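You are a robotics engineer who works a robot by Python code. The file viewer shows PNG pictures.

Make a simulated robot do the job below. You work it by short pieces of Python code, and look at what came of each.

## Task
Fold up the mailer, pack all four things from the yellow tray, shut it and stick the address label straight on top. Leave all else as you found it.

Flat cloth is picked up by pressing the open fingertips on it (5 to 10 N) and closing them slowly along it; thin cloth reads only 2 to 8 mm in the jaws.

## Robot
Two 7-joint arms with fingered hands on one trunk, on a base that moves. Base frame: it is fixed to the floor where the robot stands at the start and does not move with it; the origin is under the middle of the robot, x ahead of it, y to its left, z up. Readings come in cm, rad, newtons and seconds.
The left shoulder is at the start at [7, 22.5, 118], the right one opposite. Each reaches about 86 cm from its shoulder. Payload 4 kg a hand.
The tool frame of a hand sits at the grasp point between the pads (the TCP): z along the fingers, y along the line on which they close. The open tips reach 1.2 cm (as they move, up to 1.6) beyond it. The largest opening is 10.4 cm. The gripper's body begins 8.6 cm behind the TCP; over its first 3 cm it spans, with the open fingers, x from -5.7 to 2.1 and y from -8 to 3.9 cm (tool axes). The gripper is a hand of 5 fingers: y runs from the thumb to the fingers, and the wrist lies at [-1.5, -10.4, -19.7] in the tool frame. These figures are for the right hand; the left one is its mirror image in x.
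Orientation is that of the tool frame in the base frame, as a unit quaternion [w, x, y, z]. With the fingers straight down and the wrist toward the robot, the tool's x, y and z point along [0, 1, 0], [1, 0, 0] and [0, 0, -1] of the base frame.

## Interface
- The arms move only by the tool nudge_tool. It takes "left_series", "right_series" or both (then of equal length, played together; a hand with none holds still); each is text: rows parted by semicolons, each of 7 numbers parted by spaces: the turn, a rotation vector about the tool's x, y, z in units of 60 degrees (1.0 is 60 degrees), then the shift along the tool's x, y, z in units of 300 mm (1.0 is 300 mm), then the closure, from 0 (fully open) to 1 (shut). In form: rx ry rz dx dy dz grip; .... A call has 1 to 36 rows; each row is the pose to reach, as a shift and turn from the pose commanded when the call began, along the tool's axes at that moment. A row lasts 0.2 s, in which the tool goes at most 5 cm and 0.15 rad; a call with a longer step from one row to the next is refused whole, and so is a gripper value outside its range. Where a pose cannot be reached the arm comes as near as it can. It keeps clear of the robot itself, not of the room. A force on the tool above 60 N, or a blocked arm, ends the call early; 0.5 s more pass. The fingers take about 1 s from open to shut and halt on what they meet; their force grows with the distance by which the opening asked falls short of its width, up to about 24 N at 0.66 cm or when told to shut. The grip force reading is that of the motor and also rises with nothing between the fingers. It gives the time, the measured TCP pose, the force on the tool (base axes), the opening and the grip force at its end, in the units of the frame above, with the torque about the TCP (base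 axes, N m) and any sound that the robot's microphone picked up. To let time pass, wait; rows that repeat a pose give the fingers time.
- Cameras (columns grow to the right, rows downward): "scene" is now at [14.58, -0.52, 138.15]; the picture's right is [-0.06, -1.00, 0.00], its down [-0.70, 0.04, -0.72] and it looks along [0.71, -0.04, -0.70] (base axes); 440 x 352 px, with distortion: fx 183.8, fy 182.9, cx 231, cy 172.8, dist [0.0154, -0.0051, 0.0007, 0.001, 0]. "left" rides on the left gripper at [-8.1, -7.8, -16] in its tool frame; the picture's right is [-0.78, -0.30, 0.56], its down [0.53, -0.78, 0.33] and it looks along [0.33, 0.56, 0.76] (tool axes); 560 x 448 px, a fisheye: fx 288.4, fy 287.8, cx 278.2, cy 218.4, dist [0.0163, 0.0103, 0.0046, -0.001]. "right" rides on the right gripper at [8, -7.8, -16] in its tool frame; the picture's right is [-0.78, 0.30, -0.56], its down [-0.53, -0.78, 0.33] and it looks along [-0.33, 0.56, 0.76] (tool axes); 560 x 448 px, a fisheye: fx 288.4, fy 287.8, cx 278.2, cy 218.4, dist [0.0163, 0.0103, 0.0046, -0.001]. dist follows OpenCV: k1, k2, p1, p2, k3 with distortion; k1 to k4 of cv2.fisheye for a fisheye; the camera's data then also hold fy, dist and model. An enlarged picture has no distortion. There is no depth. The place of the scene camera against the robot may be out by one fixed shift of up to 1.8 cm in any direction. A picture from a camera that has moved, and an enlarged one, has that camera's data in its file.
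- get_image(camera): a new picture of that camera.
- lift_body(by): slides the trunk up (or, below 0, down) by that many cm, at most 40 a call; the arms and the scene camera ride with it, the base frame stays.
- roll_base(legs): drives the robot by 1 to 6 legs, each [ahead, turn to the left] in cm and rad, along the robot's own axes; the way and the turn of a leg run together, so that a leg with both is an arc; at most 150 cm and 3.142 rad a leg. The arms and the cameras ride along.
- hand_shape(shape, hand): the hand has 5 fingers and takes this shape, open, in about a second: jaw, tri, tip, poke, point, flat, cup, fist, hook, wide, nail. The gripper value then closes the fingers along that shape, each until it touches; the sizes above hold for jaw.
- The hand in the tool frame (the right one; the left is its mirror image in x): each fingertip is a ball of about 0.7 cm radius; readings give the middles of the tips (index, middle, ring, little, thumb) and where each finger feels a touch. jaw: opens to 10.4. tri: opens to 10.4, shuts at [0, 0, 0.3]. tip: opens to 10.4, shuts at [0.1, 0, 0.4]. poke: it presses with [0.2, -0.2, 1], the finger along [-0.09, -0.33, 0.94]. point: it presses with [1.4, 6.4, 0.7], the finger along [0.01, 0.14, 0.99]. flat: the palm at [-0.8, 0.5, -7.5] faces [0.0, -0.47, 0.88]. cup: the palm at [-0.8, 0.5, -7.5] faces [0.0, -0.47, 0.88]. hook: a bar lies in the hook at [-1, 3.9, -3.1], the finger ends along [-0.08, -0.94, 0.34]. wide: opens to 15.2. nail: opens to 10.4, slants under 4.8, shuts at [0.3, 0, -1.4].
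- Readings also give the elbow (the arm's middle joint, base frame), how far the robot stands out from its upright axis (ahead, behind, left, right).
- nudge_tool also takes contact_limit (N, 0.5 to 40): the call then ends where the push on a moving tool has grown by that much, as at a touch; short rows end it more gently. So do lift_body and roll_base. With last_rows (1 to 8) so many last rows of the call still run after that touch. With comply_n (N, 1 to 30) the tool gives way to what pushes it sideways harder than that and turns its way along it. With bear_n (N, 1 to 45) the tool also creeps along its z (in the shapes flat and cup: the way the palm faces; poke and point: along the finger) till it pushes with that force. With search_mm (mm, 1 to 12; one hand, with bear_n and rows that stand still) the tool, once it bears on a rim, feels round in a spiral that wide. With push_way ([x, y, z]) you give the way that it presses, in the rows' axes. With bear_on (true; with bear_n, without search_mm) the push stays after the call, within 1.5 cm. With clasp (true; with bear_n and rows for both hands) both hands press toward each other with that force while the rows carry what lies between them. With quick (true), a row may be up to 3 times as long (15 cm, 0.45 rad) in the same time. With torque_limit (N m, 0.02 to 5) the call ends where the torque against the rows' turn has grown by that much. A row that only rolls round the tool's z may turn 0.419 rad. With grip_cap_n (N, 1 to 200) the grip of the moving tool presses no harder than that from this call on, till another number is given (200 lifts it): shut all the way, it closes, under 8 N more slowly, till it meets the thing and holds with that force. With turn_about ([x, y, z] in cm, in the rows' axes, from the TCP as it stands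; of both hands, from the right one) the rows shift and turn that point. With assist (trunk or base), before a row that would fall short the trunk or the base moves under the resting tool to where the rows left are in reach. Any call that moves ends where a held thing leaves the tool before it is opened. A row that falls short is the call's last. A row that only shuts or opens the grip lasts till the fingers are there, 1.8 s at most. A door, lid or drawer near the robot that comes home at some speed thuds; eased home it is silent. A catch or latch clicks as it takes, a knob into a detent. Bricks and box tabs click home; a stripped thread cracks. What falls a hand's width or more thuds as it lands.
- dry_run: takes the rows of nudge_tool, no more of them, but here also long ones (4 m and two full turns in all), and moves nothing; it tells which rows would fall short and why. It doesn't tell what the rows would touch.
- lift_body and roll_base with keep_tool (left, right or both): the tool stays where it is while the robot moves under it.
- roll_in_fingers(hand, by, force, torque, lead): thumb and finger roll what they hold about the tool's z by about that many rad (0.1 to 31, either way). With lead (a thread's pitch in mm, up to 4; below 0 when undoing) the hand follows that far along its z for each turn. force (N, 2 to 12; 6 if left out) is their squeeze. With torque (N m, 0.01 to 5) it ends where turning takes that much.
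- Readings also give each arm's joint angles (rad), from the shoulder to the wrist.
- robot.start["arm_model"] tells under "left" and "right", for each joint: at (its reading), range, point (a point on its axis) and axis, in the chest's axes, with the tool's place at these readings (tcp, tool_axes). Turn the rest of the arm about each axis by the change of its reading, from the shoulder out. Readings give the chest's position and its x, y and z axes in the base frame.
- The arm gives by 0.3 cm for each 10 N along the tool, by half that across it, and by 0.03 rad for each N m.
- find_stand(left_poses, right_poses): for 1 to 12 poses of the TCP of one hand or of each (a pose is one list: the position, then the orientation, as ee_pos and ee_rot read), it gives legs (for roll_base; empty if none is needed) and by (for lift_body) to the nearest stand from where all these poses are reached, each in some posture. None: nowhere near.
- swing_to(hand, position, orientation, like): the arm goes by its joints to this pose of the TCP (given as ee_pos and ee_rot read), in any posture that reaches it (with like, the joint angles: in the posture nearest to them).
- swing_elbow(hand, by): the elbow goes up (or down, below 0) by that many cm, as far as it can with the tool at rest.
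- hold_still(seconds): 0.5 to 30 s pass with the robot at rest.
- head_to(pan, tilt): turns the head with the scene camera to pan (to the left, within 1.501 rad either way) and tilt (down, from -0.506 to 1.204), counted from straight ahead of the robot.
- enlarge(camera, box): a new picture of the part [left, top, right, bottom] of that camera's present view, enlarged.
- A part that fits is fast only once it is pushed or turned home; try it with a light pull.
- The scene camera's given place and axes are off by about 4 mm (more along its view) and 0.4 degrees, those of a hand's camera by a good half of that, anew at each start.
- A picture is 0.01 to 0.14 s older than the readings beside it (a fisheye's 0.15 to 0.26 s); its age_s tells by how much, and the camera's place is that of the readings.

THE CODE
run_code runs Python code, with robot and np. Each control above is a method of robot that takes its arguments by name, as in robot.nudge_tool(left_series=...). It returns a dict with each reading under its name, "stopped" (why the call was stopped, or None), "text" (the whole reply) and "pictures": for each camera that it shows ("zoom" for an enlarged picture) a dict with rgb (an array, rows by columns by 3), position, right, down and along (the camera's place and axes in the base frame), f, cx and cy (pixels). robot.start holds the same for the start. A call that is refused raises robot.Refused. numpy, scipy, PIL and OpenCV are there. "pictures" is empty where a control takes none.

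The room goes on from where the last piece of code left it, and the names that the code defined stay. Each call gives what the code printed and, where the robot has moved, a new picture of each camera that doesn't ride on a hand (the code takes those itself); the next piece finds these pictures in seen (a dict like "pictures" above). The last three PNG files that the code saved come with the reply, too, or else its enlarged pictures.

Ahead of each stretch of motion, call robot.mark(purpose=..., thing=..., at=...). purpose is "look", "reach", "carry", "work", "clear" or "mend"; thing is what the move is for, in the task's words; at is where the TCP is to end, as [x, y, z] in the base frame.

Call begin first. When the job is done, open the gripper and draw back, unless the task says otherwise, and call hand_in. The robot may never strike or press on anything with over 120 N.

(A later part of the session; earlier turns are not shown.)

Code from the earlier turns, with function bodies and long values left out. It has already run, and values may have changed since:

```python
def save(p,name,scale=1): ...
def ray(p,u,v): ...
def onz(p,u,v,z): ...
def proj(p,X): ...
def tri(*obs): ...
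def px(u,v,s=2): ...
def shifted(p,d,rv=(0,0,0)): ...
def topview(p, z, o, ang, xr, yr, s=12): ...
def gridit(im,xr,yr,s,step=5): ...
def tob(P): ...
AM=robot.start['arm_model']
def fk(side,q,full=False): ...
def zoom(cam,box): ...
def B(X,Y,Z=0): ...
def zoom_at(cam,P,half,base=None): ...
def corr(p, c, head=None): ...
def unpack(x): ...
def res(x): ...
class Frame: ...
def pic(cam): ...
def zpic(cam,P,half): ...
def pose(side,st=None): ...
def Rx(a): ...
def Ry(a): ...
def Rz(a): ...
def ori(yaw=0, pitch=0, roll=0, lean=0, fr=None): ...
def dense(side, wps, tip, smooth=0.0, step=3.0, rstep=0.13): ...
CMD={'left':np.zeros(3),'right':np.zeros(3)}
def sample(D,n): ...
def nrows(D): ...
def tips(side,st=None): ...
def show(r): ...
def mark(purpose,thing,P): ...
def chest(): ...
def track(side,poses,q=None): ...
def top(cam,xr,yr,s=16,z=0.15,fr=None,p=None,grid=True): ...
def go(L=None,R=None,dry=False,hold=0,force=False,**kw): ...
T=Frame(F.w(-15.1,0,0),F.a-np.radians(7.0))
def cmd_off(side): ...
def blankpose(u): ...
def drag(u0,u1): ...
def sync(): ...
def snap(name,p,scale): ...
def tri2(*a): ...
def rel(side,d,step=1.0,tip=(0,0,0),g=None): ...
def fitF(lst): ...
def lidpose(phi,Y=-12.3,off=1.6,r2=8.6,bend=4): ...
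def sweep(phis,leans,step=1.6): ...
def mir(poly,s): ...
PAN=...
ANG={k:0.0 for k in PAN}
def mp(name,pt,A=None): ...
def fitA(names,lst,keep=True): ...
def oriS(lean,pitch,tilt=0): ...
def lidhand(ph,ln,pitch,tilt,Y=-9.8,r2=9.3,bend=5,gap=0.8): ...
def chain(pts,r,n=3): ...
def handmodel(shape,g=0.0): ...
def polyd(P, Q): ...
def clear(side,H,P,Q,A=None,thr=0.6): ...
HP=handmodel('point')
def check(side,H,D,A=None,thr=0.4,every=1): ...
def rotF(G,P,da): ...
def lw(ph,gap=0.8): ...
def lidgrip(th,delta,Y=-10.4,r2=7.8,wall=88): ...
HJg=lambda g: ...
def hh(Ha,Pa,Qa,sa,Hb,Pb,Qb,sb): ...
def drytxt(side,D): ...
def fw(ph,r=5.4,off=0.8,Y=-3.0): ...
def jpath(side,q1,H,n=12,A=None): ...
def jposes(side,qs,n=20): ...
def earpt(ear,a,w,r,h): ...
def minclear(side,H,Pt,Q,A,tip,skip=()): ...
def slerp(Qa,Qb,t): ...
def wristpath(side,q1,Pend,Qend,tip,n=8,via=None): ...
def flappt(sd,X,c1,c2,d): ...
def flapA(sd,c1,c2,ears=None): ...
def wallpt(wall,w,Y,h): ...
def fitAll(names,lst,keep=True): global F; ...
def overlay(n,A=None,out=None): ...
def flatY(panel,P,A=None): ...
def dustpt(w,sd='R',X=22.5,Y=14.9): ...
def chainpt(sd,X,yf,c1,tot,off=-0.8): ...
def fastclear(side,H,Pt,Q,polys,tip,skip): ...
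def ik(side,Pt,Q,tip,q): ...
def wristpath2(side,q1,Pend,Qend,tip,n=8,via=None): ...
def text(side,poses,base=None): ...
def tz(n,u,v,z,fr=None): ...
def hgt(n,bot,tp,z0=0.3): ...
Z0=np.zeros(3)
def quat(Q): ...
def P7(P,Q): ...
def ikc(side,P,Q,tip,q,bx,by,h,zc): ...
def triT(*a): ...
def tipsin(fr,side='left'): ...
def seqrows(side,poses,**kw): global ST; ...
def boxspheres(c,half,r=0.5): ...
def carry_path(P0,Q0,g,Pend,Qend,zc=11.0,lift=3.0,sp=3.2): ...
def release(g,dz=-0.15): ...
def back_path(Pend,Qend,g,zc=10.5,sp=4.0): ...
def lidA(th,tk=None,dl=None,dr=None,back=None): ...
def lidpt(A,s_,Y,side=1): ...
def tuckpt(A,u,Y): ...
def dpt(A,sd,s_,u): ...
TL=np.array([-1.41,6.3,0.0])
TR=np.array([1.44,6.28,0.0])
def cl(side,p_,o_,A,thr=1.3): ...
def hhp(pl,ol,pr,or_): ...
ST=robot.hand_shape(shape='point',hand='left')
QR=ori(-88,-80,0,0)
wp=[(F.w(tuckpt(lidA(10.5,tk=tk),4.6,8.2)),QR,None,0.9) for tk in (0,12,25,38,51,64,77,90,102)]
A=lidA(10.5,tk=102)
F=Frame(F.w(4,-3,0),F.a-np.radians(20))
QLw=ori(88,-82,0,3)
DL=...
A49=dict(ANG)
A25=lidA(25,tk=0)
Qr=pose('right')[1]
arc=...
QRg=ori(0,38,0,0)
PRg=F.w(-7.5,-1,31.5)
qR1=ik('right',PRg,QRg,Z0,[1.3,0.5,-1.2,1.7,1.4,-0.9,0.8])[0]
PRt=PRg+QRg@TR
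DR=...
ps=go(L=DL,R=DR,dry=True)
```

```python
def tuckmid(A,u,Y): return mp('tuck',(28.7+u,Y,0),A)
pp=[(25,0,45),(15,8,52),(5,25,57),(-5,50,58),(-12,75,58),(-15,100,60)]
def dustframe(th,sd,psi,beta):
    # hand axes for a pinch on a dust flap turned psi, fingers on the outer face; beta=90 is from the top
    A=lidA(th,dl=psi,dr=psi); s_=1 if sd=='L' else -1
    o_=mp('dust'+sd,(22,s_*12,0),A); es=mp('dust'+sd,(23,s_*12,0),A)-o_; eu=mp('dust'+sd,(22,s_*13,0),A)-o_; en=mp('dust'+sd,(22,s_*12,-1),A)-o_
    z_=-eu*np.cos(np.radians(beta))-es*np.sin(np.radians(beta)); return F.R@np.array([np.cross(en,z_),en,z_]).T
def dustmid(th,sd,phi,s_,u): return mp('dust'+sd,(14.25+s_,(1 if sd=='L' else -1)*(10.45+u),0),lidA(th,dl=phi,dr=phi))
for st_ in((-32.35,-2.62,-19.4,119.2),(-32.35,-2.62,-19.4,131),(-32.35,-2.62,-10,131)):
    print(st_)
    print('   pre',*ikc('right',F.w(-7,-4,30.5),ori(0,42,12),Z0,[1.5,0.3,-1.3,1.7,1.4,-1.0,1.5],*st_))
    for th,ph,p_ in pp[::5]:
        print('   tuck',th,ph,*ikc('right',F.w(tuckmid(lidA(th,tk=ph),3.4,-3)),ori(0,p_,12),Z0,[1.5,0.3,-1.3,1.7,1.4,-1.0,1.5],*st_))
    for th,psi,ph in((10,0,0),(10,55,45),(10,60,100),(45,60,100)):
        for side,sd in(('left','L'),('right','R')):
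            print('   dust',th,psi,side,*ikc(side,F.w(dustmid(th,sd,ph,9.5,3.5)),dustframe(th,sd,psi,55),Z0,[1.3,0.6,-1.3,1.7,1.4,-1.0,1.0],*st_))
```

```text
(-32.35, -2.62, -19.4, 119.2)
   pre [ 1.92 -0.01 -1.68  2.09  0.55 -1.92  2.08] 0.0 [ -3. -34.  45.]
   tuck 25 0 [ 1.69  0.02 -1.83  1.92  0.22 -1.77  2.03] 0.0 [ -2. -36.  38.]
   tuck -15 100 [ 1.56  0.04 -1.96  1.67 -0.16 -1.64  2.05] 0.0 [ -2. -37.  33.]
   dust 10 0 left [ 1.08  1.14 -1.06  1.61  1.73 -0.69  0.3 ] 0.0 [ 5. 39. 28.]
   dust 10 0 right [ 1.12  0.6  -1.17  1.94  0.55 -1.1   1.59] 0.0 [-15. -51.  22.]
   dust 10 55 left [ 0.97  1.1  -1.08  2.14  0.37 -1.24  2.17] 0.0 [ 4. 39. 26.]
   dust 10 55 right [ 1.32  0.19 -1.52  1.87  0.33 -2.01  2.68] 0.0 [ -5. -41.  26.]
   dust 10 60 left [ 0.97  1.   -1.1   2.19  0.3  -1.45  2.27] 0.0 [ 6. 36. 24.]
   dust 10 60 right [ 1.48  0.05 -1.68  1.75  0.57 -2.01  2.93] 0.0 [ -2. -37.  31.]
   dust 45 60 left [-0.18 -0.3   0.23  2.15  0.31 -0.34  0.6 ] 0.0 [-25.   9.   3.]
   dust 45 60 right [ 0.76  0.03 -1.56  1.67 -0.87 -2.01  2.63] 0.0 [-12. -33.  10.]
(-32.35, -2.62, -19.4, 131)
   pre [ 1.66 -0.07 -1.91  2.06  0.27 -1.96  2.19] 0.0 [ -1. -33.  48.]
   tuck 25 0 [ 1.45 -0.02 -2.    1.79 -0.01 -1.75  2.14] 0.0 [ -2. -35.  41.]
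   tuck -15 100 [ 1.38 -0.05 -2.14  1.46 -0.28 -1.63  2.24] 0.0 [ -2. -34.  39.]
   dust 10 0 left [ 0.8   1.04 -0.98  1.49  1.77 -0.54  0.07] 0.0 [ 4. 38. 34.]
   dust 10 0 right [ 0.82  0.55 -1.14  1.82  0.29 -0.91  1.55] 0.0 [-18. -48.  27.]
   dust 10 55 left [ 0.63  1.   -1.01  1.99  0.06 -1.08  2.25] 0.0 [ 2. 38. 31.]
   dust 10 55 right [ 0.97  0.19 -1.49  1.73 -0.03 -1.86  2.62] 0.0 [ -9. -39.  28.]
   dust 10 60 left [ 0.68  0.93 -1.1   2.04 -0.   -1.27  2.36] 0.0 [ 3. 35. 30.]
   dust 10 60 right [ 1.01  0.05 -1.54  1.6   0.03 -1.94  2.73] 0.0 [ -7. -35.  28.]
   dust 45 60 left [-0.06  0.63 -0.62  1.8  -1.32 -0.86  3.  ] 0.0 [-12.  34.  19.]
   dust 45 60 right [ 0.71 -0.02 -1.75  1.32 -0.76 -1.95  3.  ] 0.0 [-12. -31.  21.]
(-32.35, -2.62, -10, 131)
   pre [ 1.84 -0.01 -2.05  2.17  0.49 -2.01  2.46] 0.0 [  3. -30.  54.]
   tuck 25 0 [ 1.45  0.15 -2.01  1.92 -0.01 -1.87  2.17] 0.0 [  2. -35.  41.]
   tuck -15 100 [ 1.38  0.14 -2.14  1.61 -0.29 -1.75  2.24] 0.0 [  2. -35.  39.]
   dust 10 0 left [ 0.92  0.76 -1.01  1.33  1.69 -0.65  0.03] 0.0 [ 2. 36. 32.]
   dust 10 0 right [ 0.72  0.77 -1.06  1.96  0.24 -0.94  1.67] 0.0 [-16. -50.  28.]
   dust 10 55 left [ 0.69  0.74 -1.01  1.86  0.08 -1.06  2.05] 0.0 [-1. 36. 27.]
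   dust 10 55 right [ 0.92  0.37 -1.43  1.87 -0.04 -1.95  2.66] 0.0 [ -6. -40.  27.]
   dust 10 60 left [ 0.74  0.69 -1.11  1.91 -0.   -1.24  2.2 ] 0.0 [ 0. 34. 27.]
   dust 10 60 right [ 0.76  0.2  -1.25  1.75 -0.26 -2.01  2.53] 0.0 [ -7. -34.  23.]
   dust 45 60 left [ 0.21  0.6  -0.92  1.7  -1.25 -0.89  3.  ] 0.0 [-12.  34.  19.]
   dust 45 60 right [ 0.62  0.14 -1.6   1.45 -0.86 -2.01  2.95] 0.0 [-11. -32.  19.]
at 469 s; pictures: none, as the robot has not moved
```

```python
QLc=ori(92,-50,0,5)
DL=dense('left',[(F.w(-6.5,14.5,17.5),ori(105,-84,0,6),None,1.0),(F.w(-7.0,13.0,13),ori(98,-70,0,6),None,1.2),(F.w(-5.6,9.5,9.5),QLc,None,1.6)],TL,smooth=0.4)
QRw=ori(-80,-82,0,3)
DR=dense('right',arc+[(F.w(1.8,2.5,30),Qr,None,3.0),(F.w(-3,-14,29),QRw,None,4.2),(F.w(-6,-20,19),QRw,None,4.2)],TR,smooth=0.4,rstep=0.14)
for nm,A in(('25',lidA(25,tk=0)),('35',lidA(35,tk=0)),('15',lidA(15,tk=0))):
    print(nm,'L');check('left',HP,DL,A,0.8); print(nm,'R');check('right',HP,DR,A,0.8)
ps=go(L=DL,R=DR,dry=True)
print([hh(HP,a[0],a[1],'left',HP,b[0],b[1],'right')[0] for a,b in zip(ps['left'],ps['right'])])
```

```text
25 L
25 R
 row 1 [('palm', 'tuck', 0.7), ('idx', 'tuck', 0.5)]
 row 2 [('idx', 'tuck', -0.5), ('thumb', 'tuck', 0.4)]
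 row 3 [('idx', 'tuck', -0.8)]
 row 4 [('idx', 'tuck', -0.7)]
 row 5 [('idx', 'tuck', 0.6)]
35 L
35 R
 row 0 [('idx', 'tuck', -0.8), ('thumb', 'tuck', -0.2)]
 row 1 [('idx', 'tuck', -0.9)]
 row 2 [('idx', 'tuck', -0.5)]
15 L
15 R
 row 4 [('idx', 'tuck', 0.4)]
 row 5 [('idx', 'tuck', -0.0)]
 row 6 [('idx', 'tuck', 0.3)]
16 rows: every row is in reach
  end left q [ 1.33  1.09 -1.28  1.98  1.6  -1.46  2.35] elb [-34.61  33.49  31.28] wr [-10.86  13.75  34.64] maxerr 4.739911241858271e-14
  end right q [ 1.52  0.97 -1.39  2.05  2.02 -1.03  2.47] elb [-20.3  -65.16  34.06] wr [ -6.92 -37.45  38.29] maxerr 5.136098584586421e-14
[3.2, 3.8, 5.2, 6.6, 8.3, 10.1, 12.0, 14.6, 17.1, 19.7, 22.5, 25.1, 26.3, 26.0, 26.1, 26.2]
at 469 s; pictures: scene
```

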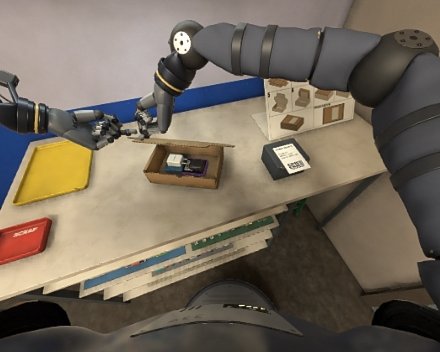

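```python
print(F.c,np.degrees(F.a) if abs(F.a)<3.2 else F.a)
print(len(DL),len(DR))
```

```text
[72.81 40.94 85.  ] -12.006114212269608
6 6
at 469 s; pictures: none, as the robot has not moved
```

```python
mark('mend','mailer lid',F.w(-6,-20,19))
go(L=DL,R=DR)
snap('c1',zpic('scene',F.w(3,0,10),26),2); overlay('c1',lidA(25))
```

```text
t 472.2 stopped: None
  left tcp [-7.37  5.52 14.3 ] idx [-5.7   9.49  9.7 ] thumb [-5.69  9.61 13.83] F [-0.06 -0.22 -0.1 ] w 9.6 gf 0.0 q [1.415, 1.107, -1.382, 1.986, 1.627, -1.422, 2.358] elb [-34.74  33.88  32.55]
  right tcp [ -7.77 -19.38  25.04] idx [ -5.97 -19.93  19.  ] thumb [ -5.43 -22.18  22.34] F [0.48 1.12 0.4 ] w 0.0 gf 0.1 q [1.726, 0.986, -1.648, 2.056, 2.124, -0.916, 2.4] elb [-20.56 -65.29  37.68]
  * left joints allow a turn about the tool's z of : [1.396, -1.571]
  * right joints allow a turn about the tool's z of : [1.396, -6.283]
at 472 s; pictures: scene, c1.png
```

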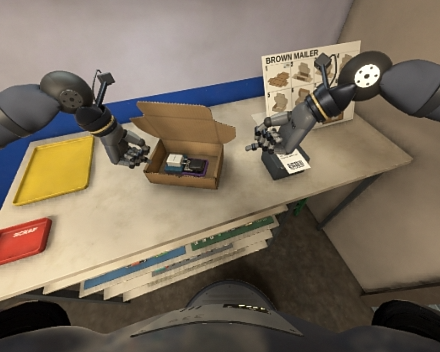

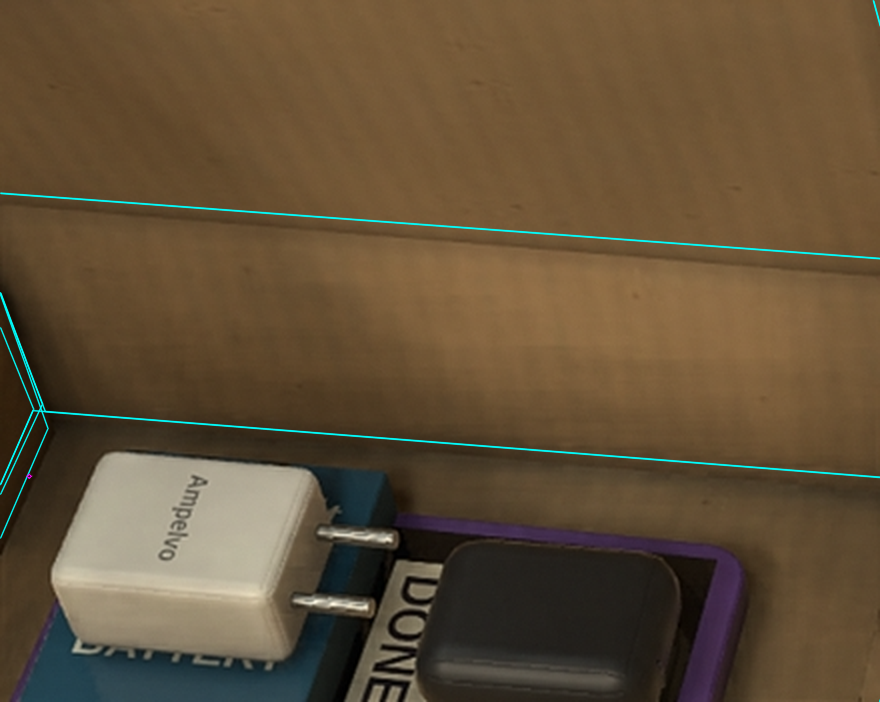

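```python
snap('c1',zpic('scene',F.w(3,0,10),70),2); overlay('c1',lidA(10),'c1o')
```

```text
at 472 s; pictures: c1.png, c1o.png
```

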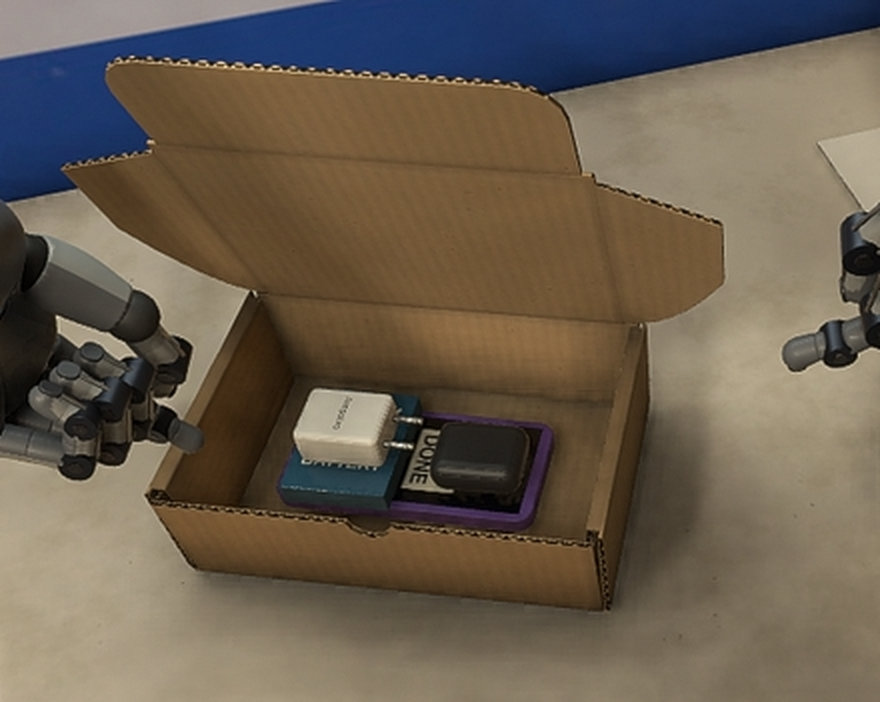

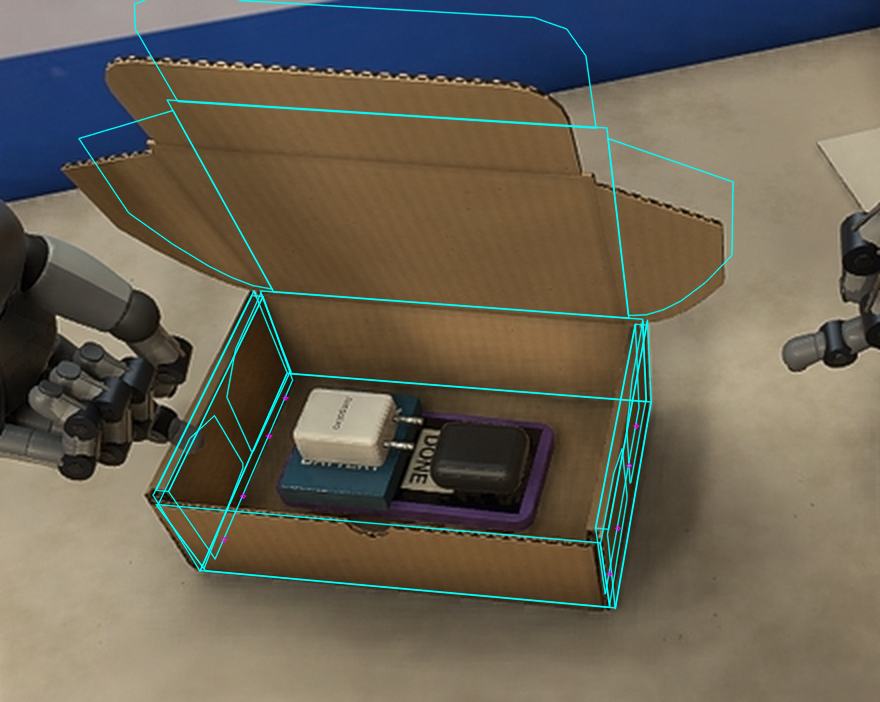

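```python
ANG.update(lidA(25))
fitAll(['lid','tuck'],[('c1',149,141,'lid',(28.75,10.45)),('c1',594,175,'lid',(28.75,-10.45)),('c1',63,168,'dustL',(14.25+11.55,10.45+5.85)),('c1',722,222,'dustR',(14.25+11.55,-10.45-5.85)),('c1',723,278,'dustR',(14.25+6.15,-10.45-5.85)),('c1',199,571,'floor',(-7.5,11.55)),('c1',611,610,'floor',(-7.5,-11.55))],keep=False)
overlay('c1',lidA(25),'c1o')
print({k:PAN[k][3] for k in ('tuck','lid','front')})
```

```text
shift [-0.12  0.21 -0.66] T [23.42 -7.21  0.  ] -26.21 {'lid': 21.7, 'tuck': 2.6} res [-1.  1.  0.  0.  0.  2.  3. -2.  3. -2. -4. -2. -2.  1.]
{'tuck': [(28.7, -9.95), (33, -9.95), (34.4, -9.3), (34.9, -8), (34.9, 8), (34.4, 9.3), (33, 9.95), (28.7, 9.95)], 'lid': [(14.25, -10.45), (28.75, -10.45), (28.75, 10.45), (14.25, 10.45)], 'front': [(-7.5, -11.25), (-14.25, -11.25), (-14.25, 11.25), (-7.5, 11.25)]}
at 472 s; pictures: c1o.png
```

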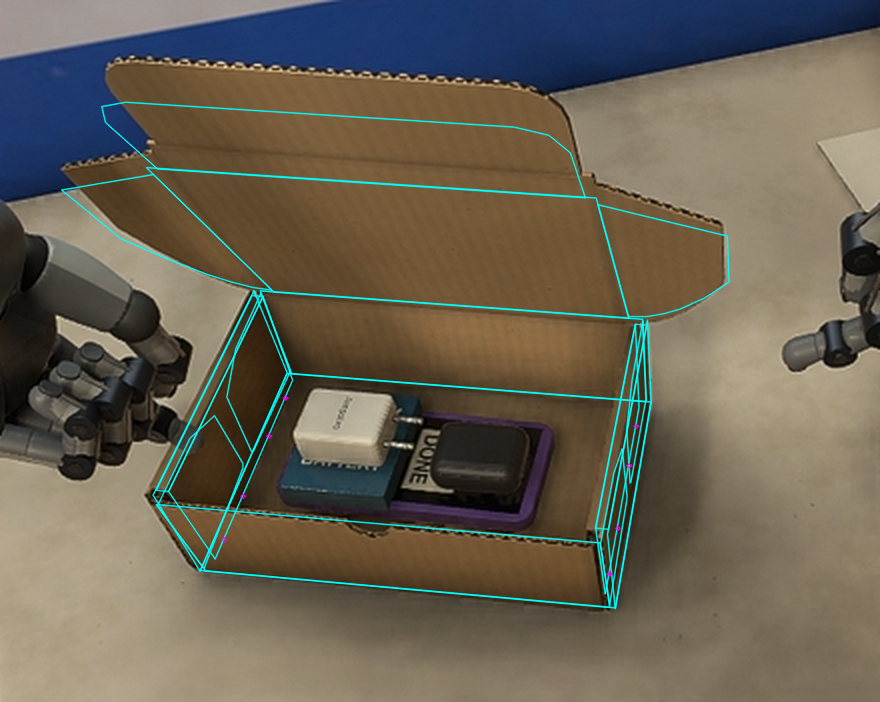

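```python
fitAll(['lid','tuck'],[('c1',149,141,'lid',(28.75,10.45)),('c1',594,175,'lid',(28.75,-10.45)),('c1',63,168,'dustL',(14.25+11.55,10.45+5.85)),('c1',722,222,'dustR',(14.25+11.55,-10.45-5.85)),('c1',723,278,'dustR',(14.25+6.15,-10.45-5.85)),('c1',199,571,'floor',(-7.5,11.55)),('c1',611,610,'floor',(-7.5,-11.55))])
print({k:v.round(1).tolist() for k,v in HP.items()})
for pit in(-30,-35,-40,-45):
  for Y in(7.5,8,8.5):
    Q=ori(92,pit,0,5); P=F.w(-6.3,Y,5.0)-Q@np.array(TL)
    print(pit,Y,clear('left',HP,P,Q,None,0.6))
```

```text
shift [-0.12  0.21 -0.66] T [23.42 -7.21  0.  ] -26.21 {'lid': 21.7, 'tuck': 2.6} res [-1.  1.  0.  0.  0.  2.  3. -2.  3. -2. -4. -2. -2.  1.]
{'palm': [[0.7, 2.2, -8.0, 1.4], [0.7, 0.5, -9.3, 1.4], [0.7, -1.2, -10.6, 1.4], [0.7, -3.0, -11.8, 1.4], [-1.2, 2.2, -8.0, 1.4], [-1.2, 0.5, -9.3, 1.4], [-1.2, -1.2, -10.6, 1.4], [-1.2, -3.0, -11.8, 1.4], [-3.0, 2.2, -8.0, 1.4], [-3.0, 0.5, -9.3, 1.4], [-3.0, -1.2, -10.6, 1.4], [-3.0, -3.0, -11.8, 1.4], [-4.5, 2.2, -8.0, 1.4], [-4.5, 0.5, -9.3, 1.4], [-4.5, -1.2, -10.6, 1.4], [-4.5, -3.0, -11.8, 1.4]], 'wrist': [[-1.5, -5.6, -13.4, 3.7], [-1.5, -7.5, -15.9, 3.8], [-1.5, -10.4, -19.7, 5.0]], 'cam': [[8.0, -7.8, -16.8, 2.3], [5.0, -7.6, -16.4, 1.3]], 'idx': [[1.0, 2.7, -7.7, 0.8], [1.1, 3.5, -6.5, 0.8], [1.2, 4.4, -5.4, 0.8], [1.4, 5.2, -4.2, 0.8], [1.4, 5.5, -3.5, 0.8], [1.4, 5.7, -2.7, 0.8], [1.4, 6.0, -2.0, 0.8], [1.4, 6.1, -1.3, 0.8], [1.4, 6.2, -0.7, 0.8], [1.4, 6.3, 0.0, 0.7]], 'mid': [[-1.0, 2.9, -7.8, 0.8], [-1.0, 3.0, -6.3, 0.8], [-1.0, 3.0, -4.9, 0.8], [-1.0, 3.1, -3.4, 0.8], [-1.0, 2.1, -3.4, 0.8], [-1.0, 1.0, -3.4, 0.8], [-1.0, -0.0, -3.4, 0.8], [-1.0, -0.2, -4.2, 0.8], [-1.0, -0.4, -4.9, 0.8], [-1.0, -0.6, -5.7, 0.7]], 'ring': [[-2.9, 2.5, -8.0, 0.8], [-2.9, 2.6, -6.5, 0.8], [-2.9, 2.6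, -5.1, 0.8], [-2.9, 2.7, -3.6, 0.8], [-2.8, 1.7, -3.7, 0.8], [-2.6, 0.6, -3.9, 0.8], [-2.5, -0.4, -4.0, 0.8], [-2.5, -0.6, -4.8, 0.8], [-2.5, -0.8, -5.5, 0.8], [-2.5, -1.0, -6.3, 0.7]], 'lit': [[-4.7, 1.9, -8.3, 0.8], [-4.7, 2.0, -6.8, 0.8], [-4.7, 2.0, -5.4, 0.8], [-4.7, 2.1, -3.9, 0.8], [-4.4, 1.3, -4.1, 0.8], [-4.0, 0.4, -4.2, 0.8], [-3.7, -0.4, -4.4, 0.8], [-3.7, -0.6, -5.2, 0.8], [-3.7, -0.8, -5.9, 0.8], [-3.7, -1.0, -6.7, 0.7]], 'thumb': [[0.8, -2.8, -9.3, 1.0], [0.9, -2.3, -7.6, 1.0], [1.1, -1.7, -5.9, 1.0], [1.2, -1.2, -4.2, 1.0], [1.4, -0.4, -3.5, 1.0], [1.6, 0.4, -2.8, 1.0], [1.8, 1.2, -2.1, 1.0], [1.8, 1.8, -2.3, 1.0], [1.8, 2.5, -2.5, 1.0], [1.8, 3.2, -2.7, 0.7]]}
-30 7.5 [('cam', 'tuck', -0.3)]
-30 8 [('cam', 'tuck', -0.3)]
-30 8.5 [('cam', 'tuck', -0.3)]
-35 7.5 [('cam', 'tuck', -0.1)]
-35 8 [('cam', 'tuck', -0.1)]
-35 8.5 [('cam', 'tuck', -0.1), ('idx', 'stripL', 0.5), ('idx', 'inL', 0.5)]
-40 7.5 [('cam', 'tuck', 0.0)]
-40 8 [('cam', 'tuck', 0.0)]
-40 8.5 [('cam', 'tuck', 0.1), ('idx', 'stripL', 0.3), ('idx', 'inL', 0.3)]
-45 7.5 [('cam', 'tuck', 0.4)]
-45 8 [('cam', 'tuck', 0.5), ('idx', 'stripL', 0.5), ('idx', 'inL', 0.5)]
-45 8.5 [('idx', 'earFL', 0.5), ('idx', 'stripL', 0.1), ('idx', 'inL', 0.1)]
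at 472 s; pictures: none, as the robot has not moved
```

```python
F0=F
irc=np.array([-0.0,-12.0,0]); 
def turnedF(F0,deg,irc=irc):
    c=F0.w(*irc); Rr=Rz(deg); return Frame(c+Rr@(F0.c-c),F0.a+np.radians(deg))
F1=turnedF(F0,21); print(T.b(F1.c),np.degrees(F1.a-T.a),'chest in F1',F1.b(chest()[0]))
qL=ST['left_joint angles']
for yaw in(70,80,92):
 for pit in(-40,-48):
  for ln in(5,15,25):
    Q=ori(yaw,pit,0,ln); Pt=F.w(-6.3,7.7,5.2); P=Pt-Q@np.array(TL)
    c0=clear('left',HP,P,Q,None,1.0); r0=ik('left',Pt,Q,np.array(TL),qL)
    Pt1=F1.w(-6.9,7.7,5.2); F=F1; c1=clear('left',HP,Pt1-Q@np.array(TL),Q,None,1.0); F=F0
    r1=ik('left',Pt1,Q,np.array(TL),r0[0])
    print(yaw,pit,ln,[c for c in c0 if c[0]!='idx' or c[2]<0.3],r0[0].round(2),round(r0[1],1),'|',[c for c in c1 if c[0]!='idx' or c[2]<-0.1],r1[0].round(2),round(r1[1],1))
print(np.array(AM['left']['range']).round(2).tolist())
```

```text
[19.21 -6.02  0.  ] -5.2144068481688555 chest in F1 [-51.74  -1.22  34.69]
70 -40 5 [('cam', 'tuck', 0.4)] [ 1.39  1.01 -1.49  2.03  1.43 -1.47  2.12] 0.0 | [] [ 1.38  1.04 -1.5   2.3   1.39 -1.49  2.36] 0.0
70 -40 15 [] [ 1.33  1.1  -1.48  2.18  1.24 -1.36  2.2 ] 0.0 | [] [ 1.27  1.11 -1.47  2.45  1.15 -1.43  2.44] 0.0
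70 -40 25 [] [ 1.26  1.17 -1.5   2.31  0.99 -1.24  2.3 ] 0.0 | [] [ 1.13  1.17 -1.46  2.51  0.85 -1.38  2.51] 2.0
70 -48 5 [('cam', 'tuck', -0.5)] [ 1.36  1.05 -1.44  1.95  1.57 -1.42  1.98] 0.0 | [('cam', 'tuck', 0.1)] [ 1.34  1.12 -1.45  2.25  1.51 -1.4   2.21] 0.0
70 -48 15 [] [ 1.3   1.15 -1.43  2.11  1.4  -1.27  2.04] 0.0 | [] [ 1.25  1.21 -1.42  2.39  1.3  -1.29  2.27] 0.0
70 -48 25 [] [ 1.22  1.24 -1.43  2.24  1.19 -1.12  2.11] 0.0 | [] [ 1.13  1.29 -1.41  2.51  1.03 -1.19  2.34] 0.0
80 -40 5 [('cam', 'tuck', 0.2)] [ 1.39  1.   -1.48  2.03  1.42 -1.47  2.31] 0.0 | [] [ 1.37  1.03 -1.49  2.31  1.38 -1.49  2.56] 0.0
80 -40 15 [] [ 1.33  1.08 -1.47  2.19  1.23 -1.36  2.39] 0.0 | [] [ 1.25  1.09 -1.45  2.45  1.13 -1.45  2.63] 0.0
80 -40 25 [('idx', 'front', 0.2)] [ 1.24  1.16 -1.48  2.31  0.98 -1.25  2.49] 0.0 | [] [ 1.09  1.15 -1.41  2.51  0.83 -1.41  2.69] 2.2
80 -48 5 [('cam', 'tuck', 0.0)] [ 1.35  1.06 -1.44  1.98  1.55 -1.39  2.18] 0.0 | [('cam', 'tuck', -0.1)] [ 1.32  1.12 -1.44  2.27  1.48 -1.38  2.4 ] 0.0
80 -48 15 [] [ 1.29  1.16 -1.42  2.14  1.37 -1.24  2.23] 0.0 | [] [ 1.22  1.21 -1.41  2.41  1.26 -1.28  2.46] 0.0
80 -48 25 [('idx', 'front', 0.2)] [ 1.19  1.25 -1.42  2.26  1.14 -1.09  2.31] 0.0 | [] [ 1.08  1.29 -1.38  2.51  0.97 -1.17  2.54] 0.6
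92 -40 5 [('cam', 'tuck', 0.1)] [ 1.39  0.98 -1.48  2.04  1.41 -1.47  2.54] 0.0 | [('cam', 'tuck', 0.8)] [ 1.36  1.01 -1.48  2.31  1.36 -1.5   2.78] 0.0
92 -40 15 [] [ 1.32  1.07 -1.46  2.19  1.21 -1.36  2.62] 0.0 | [] [ 1.21  1.07 -1.41  2.45  1.11 -1.47  2.85] 0.0
92 -40 25 [('idx', 'front', -0.1)] [ 1.21  1.14 -1.44  2.32  0.95 -1.27  2.71] 0.0 | [] [ 1.02  1.12 -1.34  2.51  0.81 -1.45  2.9 ] 2.2
92 -48 5 [('cam', 'tuck', 0.9)] [ 1.34  1.07 -1.43  2.02  1.51 -1.36  2.41] 0.0 | [('cam', 'tuck', 0.1)] [ 1.3   1.12 -1.43  2.3   1.43 -1.36  2.65] 0.0
92 -48 15 [] [ 1.27  1.16 -1.41  2.17  1.32 -1.22  2.48] 0.0 | [] [ 1.18  1.2  -1.38  2.44  1.19 -1.27  2.71] 0.0
92 -48 25 [('idx', 'front', -0.1)] [ 1.16  1.24 -1.39  2.29  1.08 -1.08  2.56] 0.0 | [] [ 1.    1.27 -1.33  2.51  0.9  -1.18  2.78] 1.6
[[-1.15, 2.97], [-0.4, 2.57], [-2.57, 2.57], [0.03, 2.51], [-2.86, 2.86], [-2.01, 2.01], [-3.0, 3.0]]
at 472 s; pictures: none, as the robot has not moved
```

```python
Qh=ori(85,-42,0,14)
F=F1
for x in(-6.4,-6.6,-6.8,-7.0): print(x,clear('left',HP,F1.w(x,7.7,5.2)-Qh@np.array(TL),Qh,None,0.5))
F=F0
wp=[(F0.w(-5.7,8.2,8.2),Qh,None,2.0),(F0.w(-6.0,7.7,5.2),Qh,None,1.5)]
D=dense('left',wp,TL,smooth=0.3)
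check('left',HP,D,thr=0.4)
wp+=[(turnedF(F0,a).w(-6.75,7.7,5.2),Qh,None,0.8) for a in(0,7,14,20)]
D=dense('left',wp,TL,smooth=0.3); ps=go(L=D,dry=True)
```

```text
-6.4 []
-6.6 [('idx', 'front', 0.5)]
-6.8 [('idx', 'front', 0.3)]
-7.0 [('idx', 'front', 0.1)]
15 rows: every row is in reach
  end left q [ 1.21  1.11 -1.39  2.42  1.18 -1.42  2.66] elb [-35.94  33.01  29.24] wr [-22.07   5.21  29.61] maxerr 3.972054645195637e-14
at 472 s; pictures: scene
```

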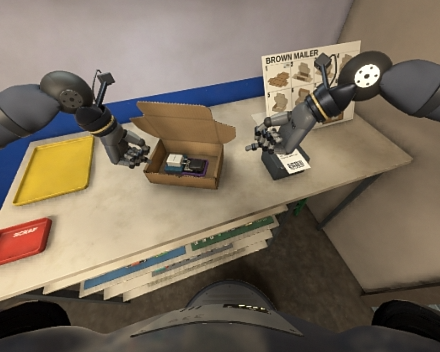

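```python
wp=[(F0.w(-5.7,8.2,8.2),Qh,None,2.0),(F0.w(-6.1,7.7,5.2),Qh,None,1.5)]
wp+=[(turnedF(F0,a).w(-7.15,7.7,5.2),Qh,None,0.8) for a in(0,7,14,20)]
D=dense('left',wp,TL,smooth=0.3)
mark('mend','mailer',wp[-1][0]-Qh@np.array(TL))
go(L=D,contact_limit=8)
F=turnedF(F0,20)
snap('c2',zpic('scene',F.w(3,0,10),72),2); overlay('c2',None,'c2o')
```

```text
t 478.5 stopped: None
  left tcp [-16.2   -0.79   8.7 ] idx [-13.4    3.58   5.13] thumb [-14.1    3.1    9.17] F [-0.07  0.29  1.1 ] w 0.01 gf 0.2 q [1.271, 1.115, -1.468, 2.436, 1.166, -1.393, 2.684] elb [-35.85  33.02  30.09]
  right tcp [ -7.4  -19.68  25.05] idx [ -5.59 -20.23  19.01] thumb [ -5.03 -22.46  22.36] F [-0.57  0.69 -0.8 ] w 0.0 gf 0.0 q [1.726, 0.984, -1.648, 2.054, 2.124, -0.918, 2.4] elb [-19.97 -66.04  37.65]
  * left_touch : [[-0.7, 5.54, -1.8], None, None, None, None]
  * left joints allow a turn about the tool's z of : [0.175, -0.524]
at 478 s; pictures: scene, c2.png, c2o.png
```

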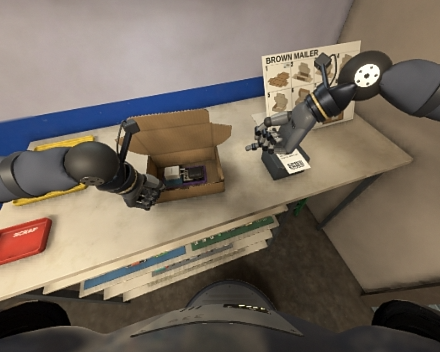

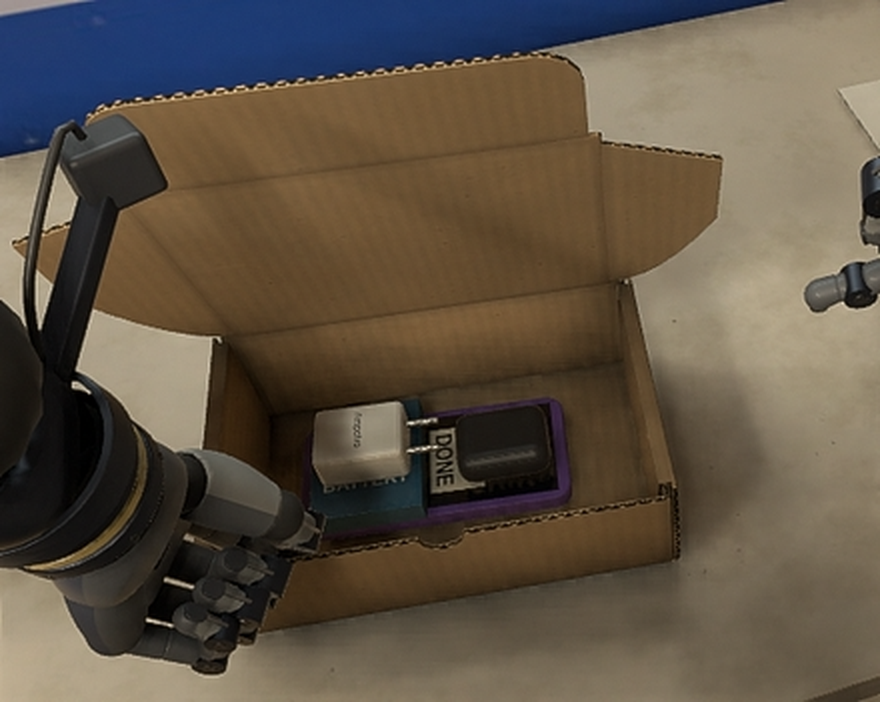

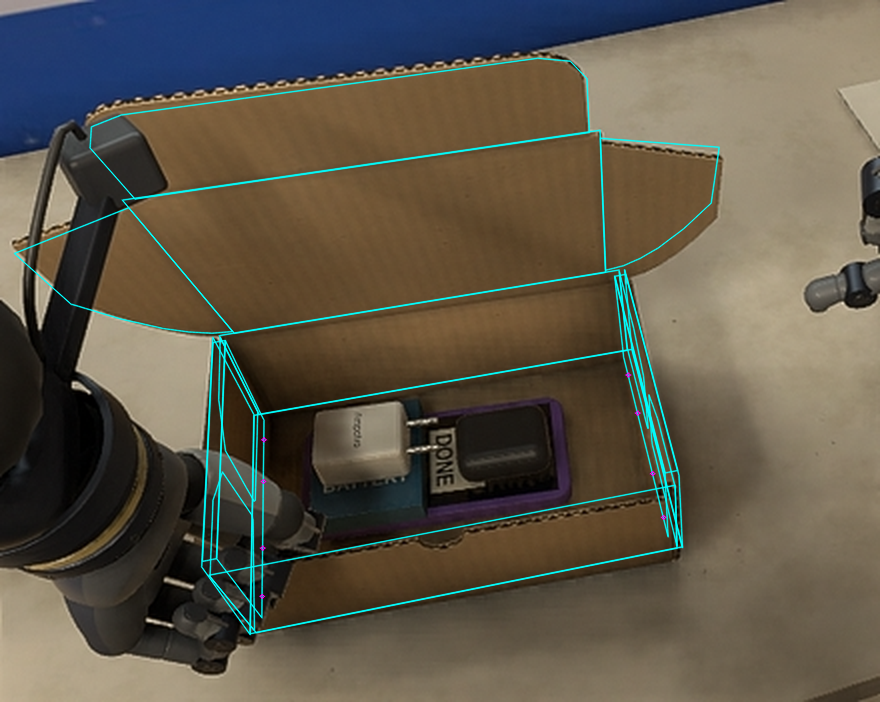

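```python
fitAll(['lid','tuck'],[('c2',600,133,'lid',(28.75,-10.45)),('c2',12,243,'dustL',(14.25+11.55,10.45+5.85)),('c2',722,157,'dustR',(14.25+11.55,-10.45-5.85)),('c2',717,217,'dustR',(14.25+6.15,-10.45-5.85)),('c2',680,559,'floor',(-7.5,-11.55)),('c2',670,488,'front',(-14.25,-11.25)),('c2',217,340,'back',(14.25,11.25)),('c2',628,281,'back',(14.25,-11.25)),('c2',553,53,'tuck',(34.9,-8))])
overlay('c2',None,'c2o'); print(F.b(chest()[0]), tips('left',ST)[0],tips('right',ST)[0])
print({k:v.round(1).tolist() for k,v in HJg(1.0).items() if k not in('palm','wrist','cam')})
```

```text
shift [-0.42 -0.02 -1.57] T [19.   -6.01  0.  ] -7.79 {'lid': 20.5, 'tuck': 1.7} res [  3.   0.   5.   4.   2.  -4.   0.  -6.   1.  -1.   4.   9.   6.  -4.  -3.  -3. -15.   3.]
[-51.43  -3.52  34.69] [-7.03  7.05  5.13] [ -7.15 -18.01  19.01]
{'idx': [[1.0, 2.7, -7.7, 0.8], [0.9, 2.7, -6.4, 0.8], [0.7, 2.7, -5.1, 0.8], [0.6, 2.7, -3.8, 0.8], [0.6, 2.2, -3.1, 0.8], [0.6, 1.6, -2.4, 0.8], [0.6, 1.1, -1.7, 0.8], [0.6, 1.0, -1.0, 0.8], [0.6, 0.8, -0.4, 0.8], [0.6, 0.7, 0.3, 0.7]], 'mid': [[-1.0, 2.9, -7.8, 0.8], [-1.0, 2.8, -6.4, 0.8], [-1.1, 2.8, -5.1, 0.8], [-1.1, 2.7, -3.7, 0.8], [-1.1, 2.2, -3.0, 0.8], [-1.1, 1.6, -2.3, 0.8], [-1.1, 1.1, -1.6, 0.8], [-1.1, 1.0, -1.0, 0.8], [-1.1, 0.8, -0.3, 0.8], [-1.1, 0.7, 0.4, 0.7]], 'ring': [[-2.9, 2.5, -8.0, 0.8], [-2.8, 2.6, -6.7, 0.8], [-2.8, 2.7, -5.4, 0.8], [-2.8, 2.7, -4.1, 0.8], [-2.8, 2.2, -3.4, 0.8], [-2.8, 1.7, -2.7, 0.8], [-2.8, 1.1, -2.0, 0.8], [-2.8, 1.0, -1.3, 0.8], [-2.8, 0.9, -0.7, 0.8], [-2.8, 0.7, 0.0, 0.7]], 'lit': [[-4.7, 1.9, -8.3, 0.8], [-4.6, 2.3, -7.3, 0.8], [-4.4, 2.6, -6.3, 0.8], [-4.2, 3.0, -5.3, 0.8], [-4.2, 2.5, -4.6, 0.8], [-4.2, 1.9, -3.9, 0.8], [-4.2, 1.4, -3.2, 0.8], [-4.2, 1.3, -2.5, 0.8], [-4.2, 1.1, -1.8, 0.8], [-4.2, 1.0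, -1.2, 0.7]], 'thumb': [[0.6, -2.8, -9.3, 1.0], [0.5, -2.5, -7.7, 1.0], [0.3, -2.3, -6.2, 1.0], [0.2, -2.0, -4.6, 1.0], [0.1, -1.7, -3.7, 1.0], [0.1, -1.4, -2.8, 1.0], [0.0, -1.1, -1.9, 1.0], [0.0, -1.0, -1.2, 1.0], [0.0, -0.9, -0.5, 1.0], [0.0, -0.8, 0.2, 0.7]]}
at 478 s; pictures: c2o.png
```

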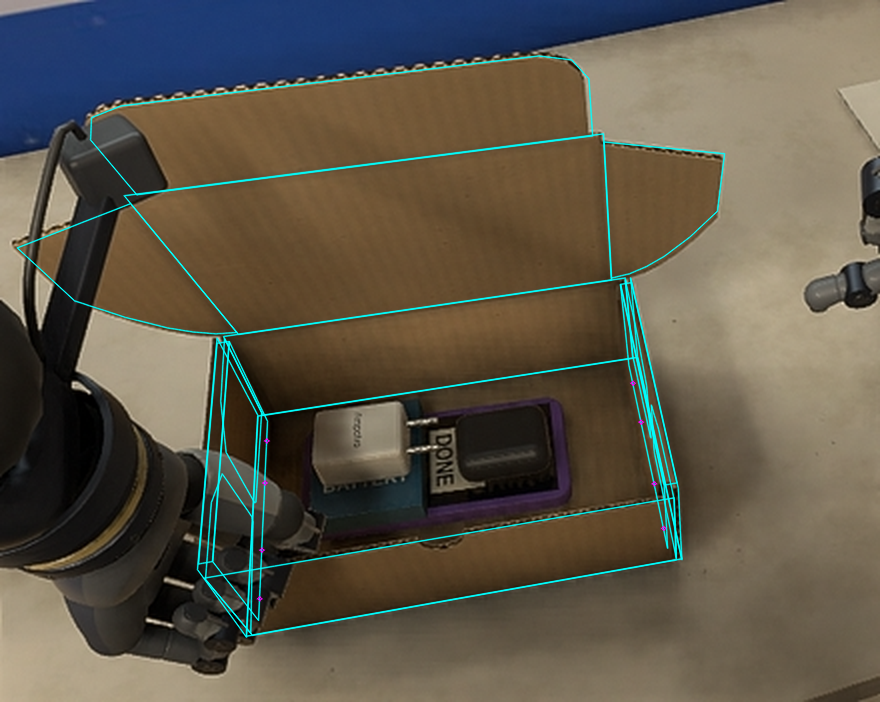

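```python
th0=ANG['lid']+ANG['back']-90; print(th0)
qR=ST['right_joint angles']
for yaw in(-95,-85,-75):
  for pit in(-82,-70):
    Q=ori(yaw,pit,0,0); Pt=F.w(-3,-10.45,7.45); r=ik('right',Pt,Q,np.array(TR),qR)
    print(yaw,pit,r[0].round(2),round(r[1],2),r[3].round(0),r[4].round(0),clear('right',HP,Pt-Q@np.array(TR),Q,None,1.0))
U=4.0; YP=-1.5
tp=[(19,1,42),(15,12,56),(10,30,68),(2,55,72),(-4,80,75),(-8,105,77)]
for yaw in(0,-12):
  q=np.array([0.6,0.5,-0.6,1.8,0.3,0.3,0.0])
  for th,ph,pit in tp:
    A=lidA(th,tk=ph); Q=ori(yaw,pit); P=F.w(tuckmid(A,U,YP))-Q@np.array([0,0,0.3]); r=ik('left',P,Q,Z0,q); q=r[0]
    print(yaw,th,ph,pit,F.b(P).round(1),q.round(2),round(r[1],2),r[3].round(0),r[4].round(0),clear('left',HJg(1.0),P,Q,A,0.3))
```

```text
18.730049196661227
-95 -82 [ 1.46  0.68 -1.68  1.82  1.98 -0.79  2.35] 0.0 [-27. -51.  32.] [ -7. -27.  27.] [('idx', 'earFR', 0.1), ('idx', 'outR', -0.1), ('idx', 'stripR', -0.2), ('idx', 'inR', -0.2)]
-95 -70 [ 1.62  0.56 -1.78  1.82  1.87 -0.87  2.57] 0.0 [-24. -48.  36.] [ -7. -23.  30.] [('idx', 'earFR', 0.2), ('idx', 'outR', 0.0), ('idx', 'stripR', -0.1), ('idx', 'inR', -0.1)]
-85 -82 [ 1.42  0.63 -1.61  1.69  2.09 -0.96  2.11] 0.0 [-26. -50.  30.] [ -4. -28.  27.] [('idx', 'earFR', 0.1), ('idx', 'outR', -0.1), ('idx', 'stripR', -0.2), ('idx', 'inR', -0.2)]
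-85 -70 [ 1.55  0.54 -1.69  1.72  1.95 -1.02  2.32] 0.0 [-24. -48.  34.] [ -5. -23.  30.] [('idx', 'earFR', 0.3), ('idx', 'outR', 0.0), ('idx', 'stripR', -0.1), ('idx', 'inR', -0.1)]
-75 -82 [ 1.37  0.57 -1.52  1.56  2.13 -1.16  1.92] 0.0 [-25. -48.  29.] [ -1. -28.  27.] [('idx', 'earFR', 0.2), ('idx', 'outR', -0.1), ('idx', 'stripR', -0.2), ('idx', 'inR', -0.2)]
-75 -70 [ 1.51  0.51 -1.63  1.62  2.   -1.15  2.1 ] 0.0 [-23. -47.  33.] [ -3. -24.  30.] [('idx', 'earFR', 0.3), ('idx', 'outR', 0.0), ('idx', 'stripR', -0.1), ('idx', 'inR', -0.1)]
0 19 1 42 [ 1.4 -1.5 24.5] [ 0.28 -0.21 -0.45  2.4  -0.7  -1.42  0.2 ] 0.0 [-31.   7.   4.] [-20.  -0.  32.] [('idx', 'tuck', -0.6), ('mid', 'tuck', -0.6), ('ring', 'tuck', -0.6), ('lit', 'tuck', -0.6), ('thumb', 'tuck', -0.0)]
0 15 12 56 [ 1.9 -1.5 24.6] [ 0.19  0.02 -0.55  2.39 -0.83 -1.17  0.51] 0.0 [-32.  15.   3.] [-20.  -0.  27.] [('idx', 'tuck', -0.8), ('mid', 'tuck', -0.9), ('ring', 'tuck', -0.8), ('lit', 'tuck', -0.7), ('thumb', 'tuck', -0.1)]
0 10 30 68 [ 2.3 -1.5 24.3] [ 0.11  0.13 -0.59  2.32 -1.09 -0.95  0.83] 0.0 [-34.  19.   2.] [-20.  -0.  22.] [('idx', 'tuck', -0.8), ('mid', 'tuck', -0.8), ('ring', 'tuck', -0.8), ('lit', 'tuck', -0.7), ('thumb', 'tuck', -0.1)]
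0 2 55 72 [ 3.6 -1.5 23.6] [ 0.12  0.18 -0.59  2.25 -1.2  -0.89  0.99] 0.0 [-34.  21.   2.] [-18.  -0.  20.] [('idx', 'tuck', -0.4), ('mid', 'tuck', -0.3), ('ring', 'tuck', -0.3), ('lit', 'tuck', -0.3), ('thumb', 'tuck', -0.0)]
0 -4 80 75 [ 4.5 -1.5 22.3] [ 0.11  0.22 -0.6   2.17 -1.33 -0.85  1.16] 0.0 [-34.  22.   3.] [-17.  -0.  17.] [('idx', 'tuck', -0.1), ('mid', 'tuck', -0.1), ('ring', 'tuck', -0.0), ('lit', 'tuck', 0.2), ('thumb', 'tuck', -0.2)]
0 -8 105 77 [ 5.5 -1.5 20.8] [ 0.12  0.25 -0.61  2.1  -1.43 -0.85  1.31] 0.0 [-33.  23.   3.] [-16.  -0.  15.] [('idx', 'tuck', -0.1), ('mid', 'tuck', -0.2), ('ring', 'tuck', 0.0), ('thumb', 'tuck', -0.7)]
-12 19 1 42 [ 1.4 -1.5 24.5] [ 0.27 -0.18 -0.29  2.47 -0.34 -1.39  0.03] 0.0 [-31.   9.   4.] [-19.   4.  32.] [('idx', 'tuck', -0.7), ('mid', 'tuck', -0.4), ('ring', 'tuck', -0.1), ('lit', 'tuck', 0.2), ('thumb', 'tuck', -0.1)]
-12 15 12 56 [ 1.9 -1.4 24.6] [ 0.12  0.02 -0.37  2.46 -0.43 -1.    0.29] 0.0 [-34.  16.   2.] [-19.   5.  27.] [('idx', 'tuck', -0.8), ('mid', 'tuck', -0.6), ('ring', 'tuck', -0.5), ('lit', 'tuck', -0.2), ('thumb', 'tuck', -0.1)]
-12 10 30 68 [ 2.4 -1.4 24.3] [-0.    0.08 -0.37  2.38 -0.66 -0.63  0.54] 0.0 [-38.  19.   2.] [-19.   5.  22.] [('idx', 'tuck', -0.8), ('mid', 'tuck', -0.6), ('ring', 'tuck', -0.5), ('lit', 'tuck', -0.3), ('thumb', 'tuck', -0.1)]
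-12 2 55 72 [ 3.6 -1.4 23.6] [-0.03  0.07 -0.34  2.3  -0.79 -0.48  0.67] 0.0 [-39.  19.   2.] [-18.   5.  20.] [('idx', 'tuck', -0.4), ('mid', 'tuck', -0.2), ('ring', 'tuck', -0.1), ('lit', 'tuck', 0.1), ('thumb', 'tuck', -0.0)]
-12 -4 80 75 [ 4.5 -1.4 22.3] [-0.06  0.02 -0.29  2.23 -0.94 -0.33  0.81] 0.0 [-40.  17.   2.] [-16.   5.  17.] [('idx', 'tuck', -0.1), ('mid', 'tuck', -0.0), ('ring', 'tuck', 0.1), ('thumb', 'tuck', -0.2)]
-12 -8 105 77 [ 5.5 -1.4 20.8] [-0.09 -0.08 -0.21  2.15 -1.11 -0.15  0.93] 0.0 [-42.  14.   2.] [-15.   5.  15.] [('idx', 'tuck', -0.1), ('mid', 'tuck', -0.2), ('ring', 'tuck', -0.1), ('thumb', 'tuck', -0.7)]
at 478 s; pictures: none, as the robot has not moved
```

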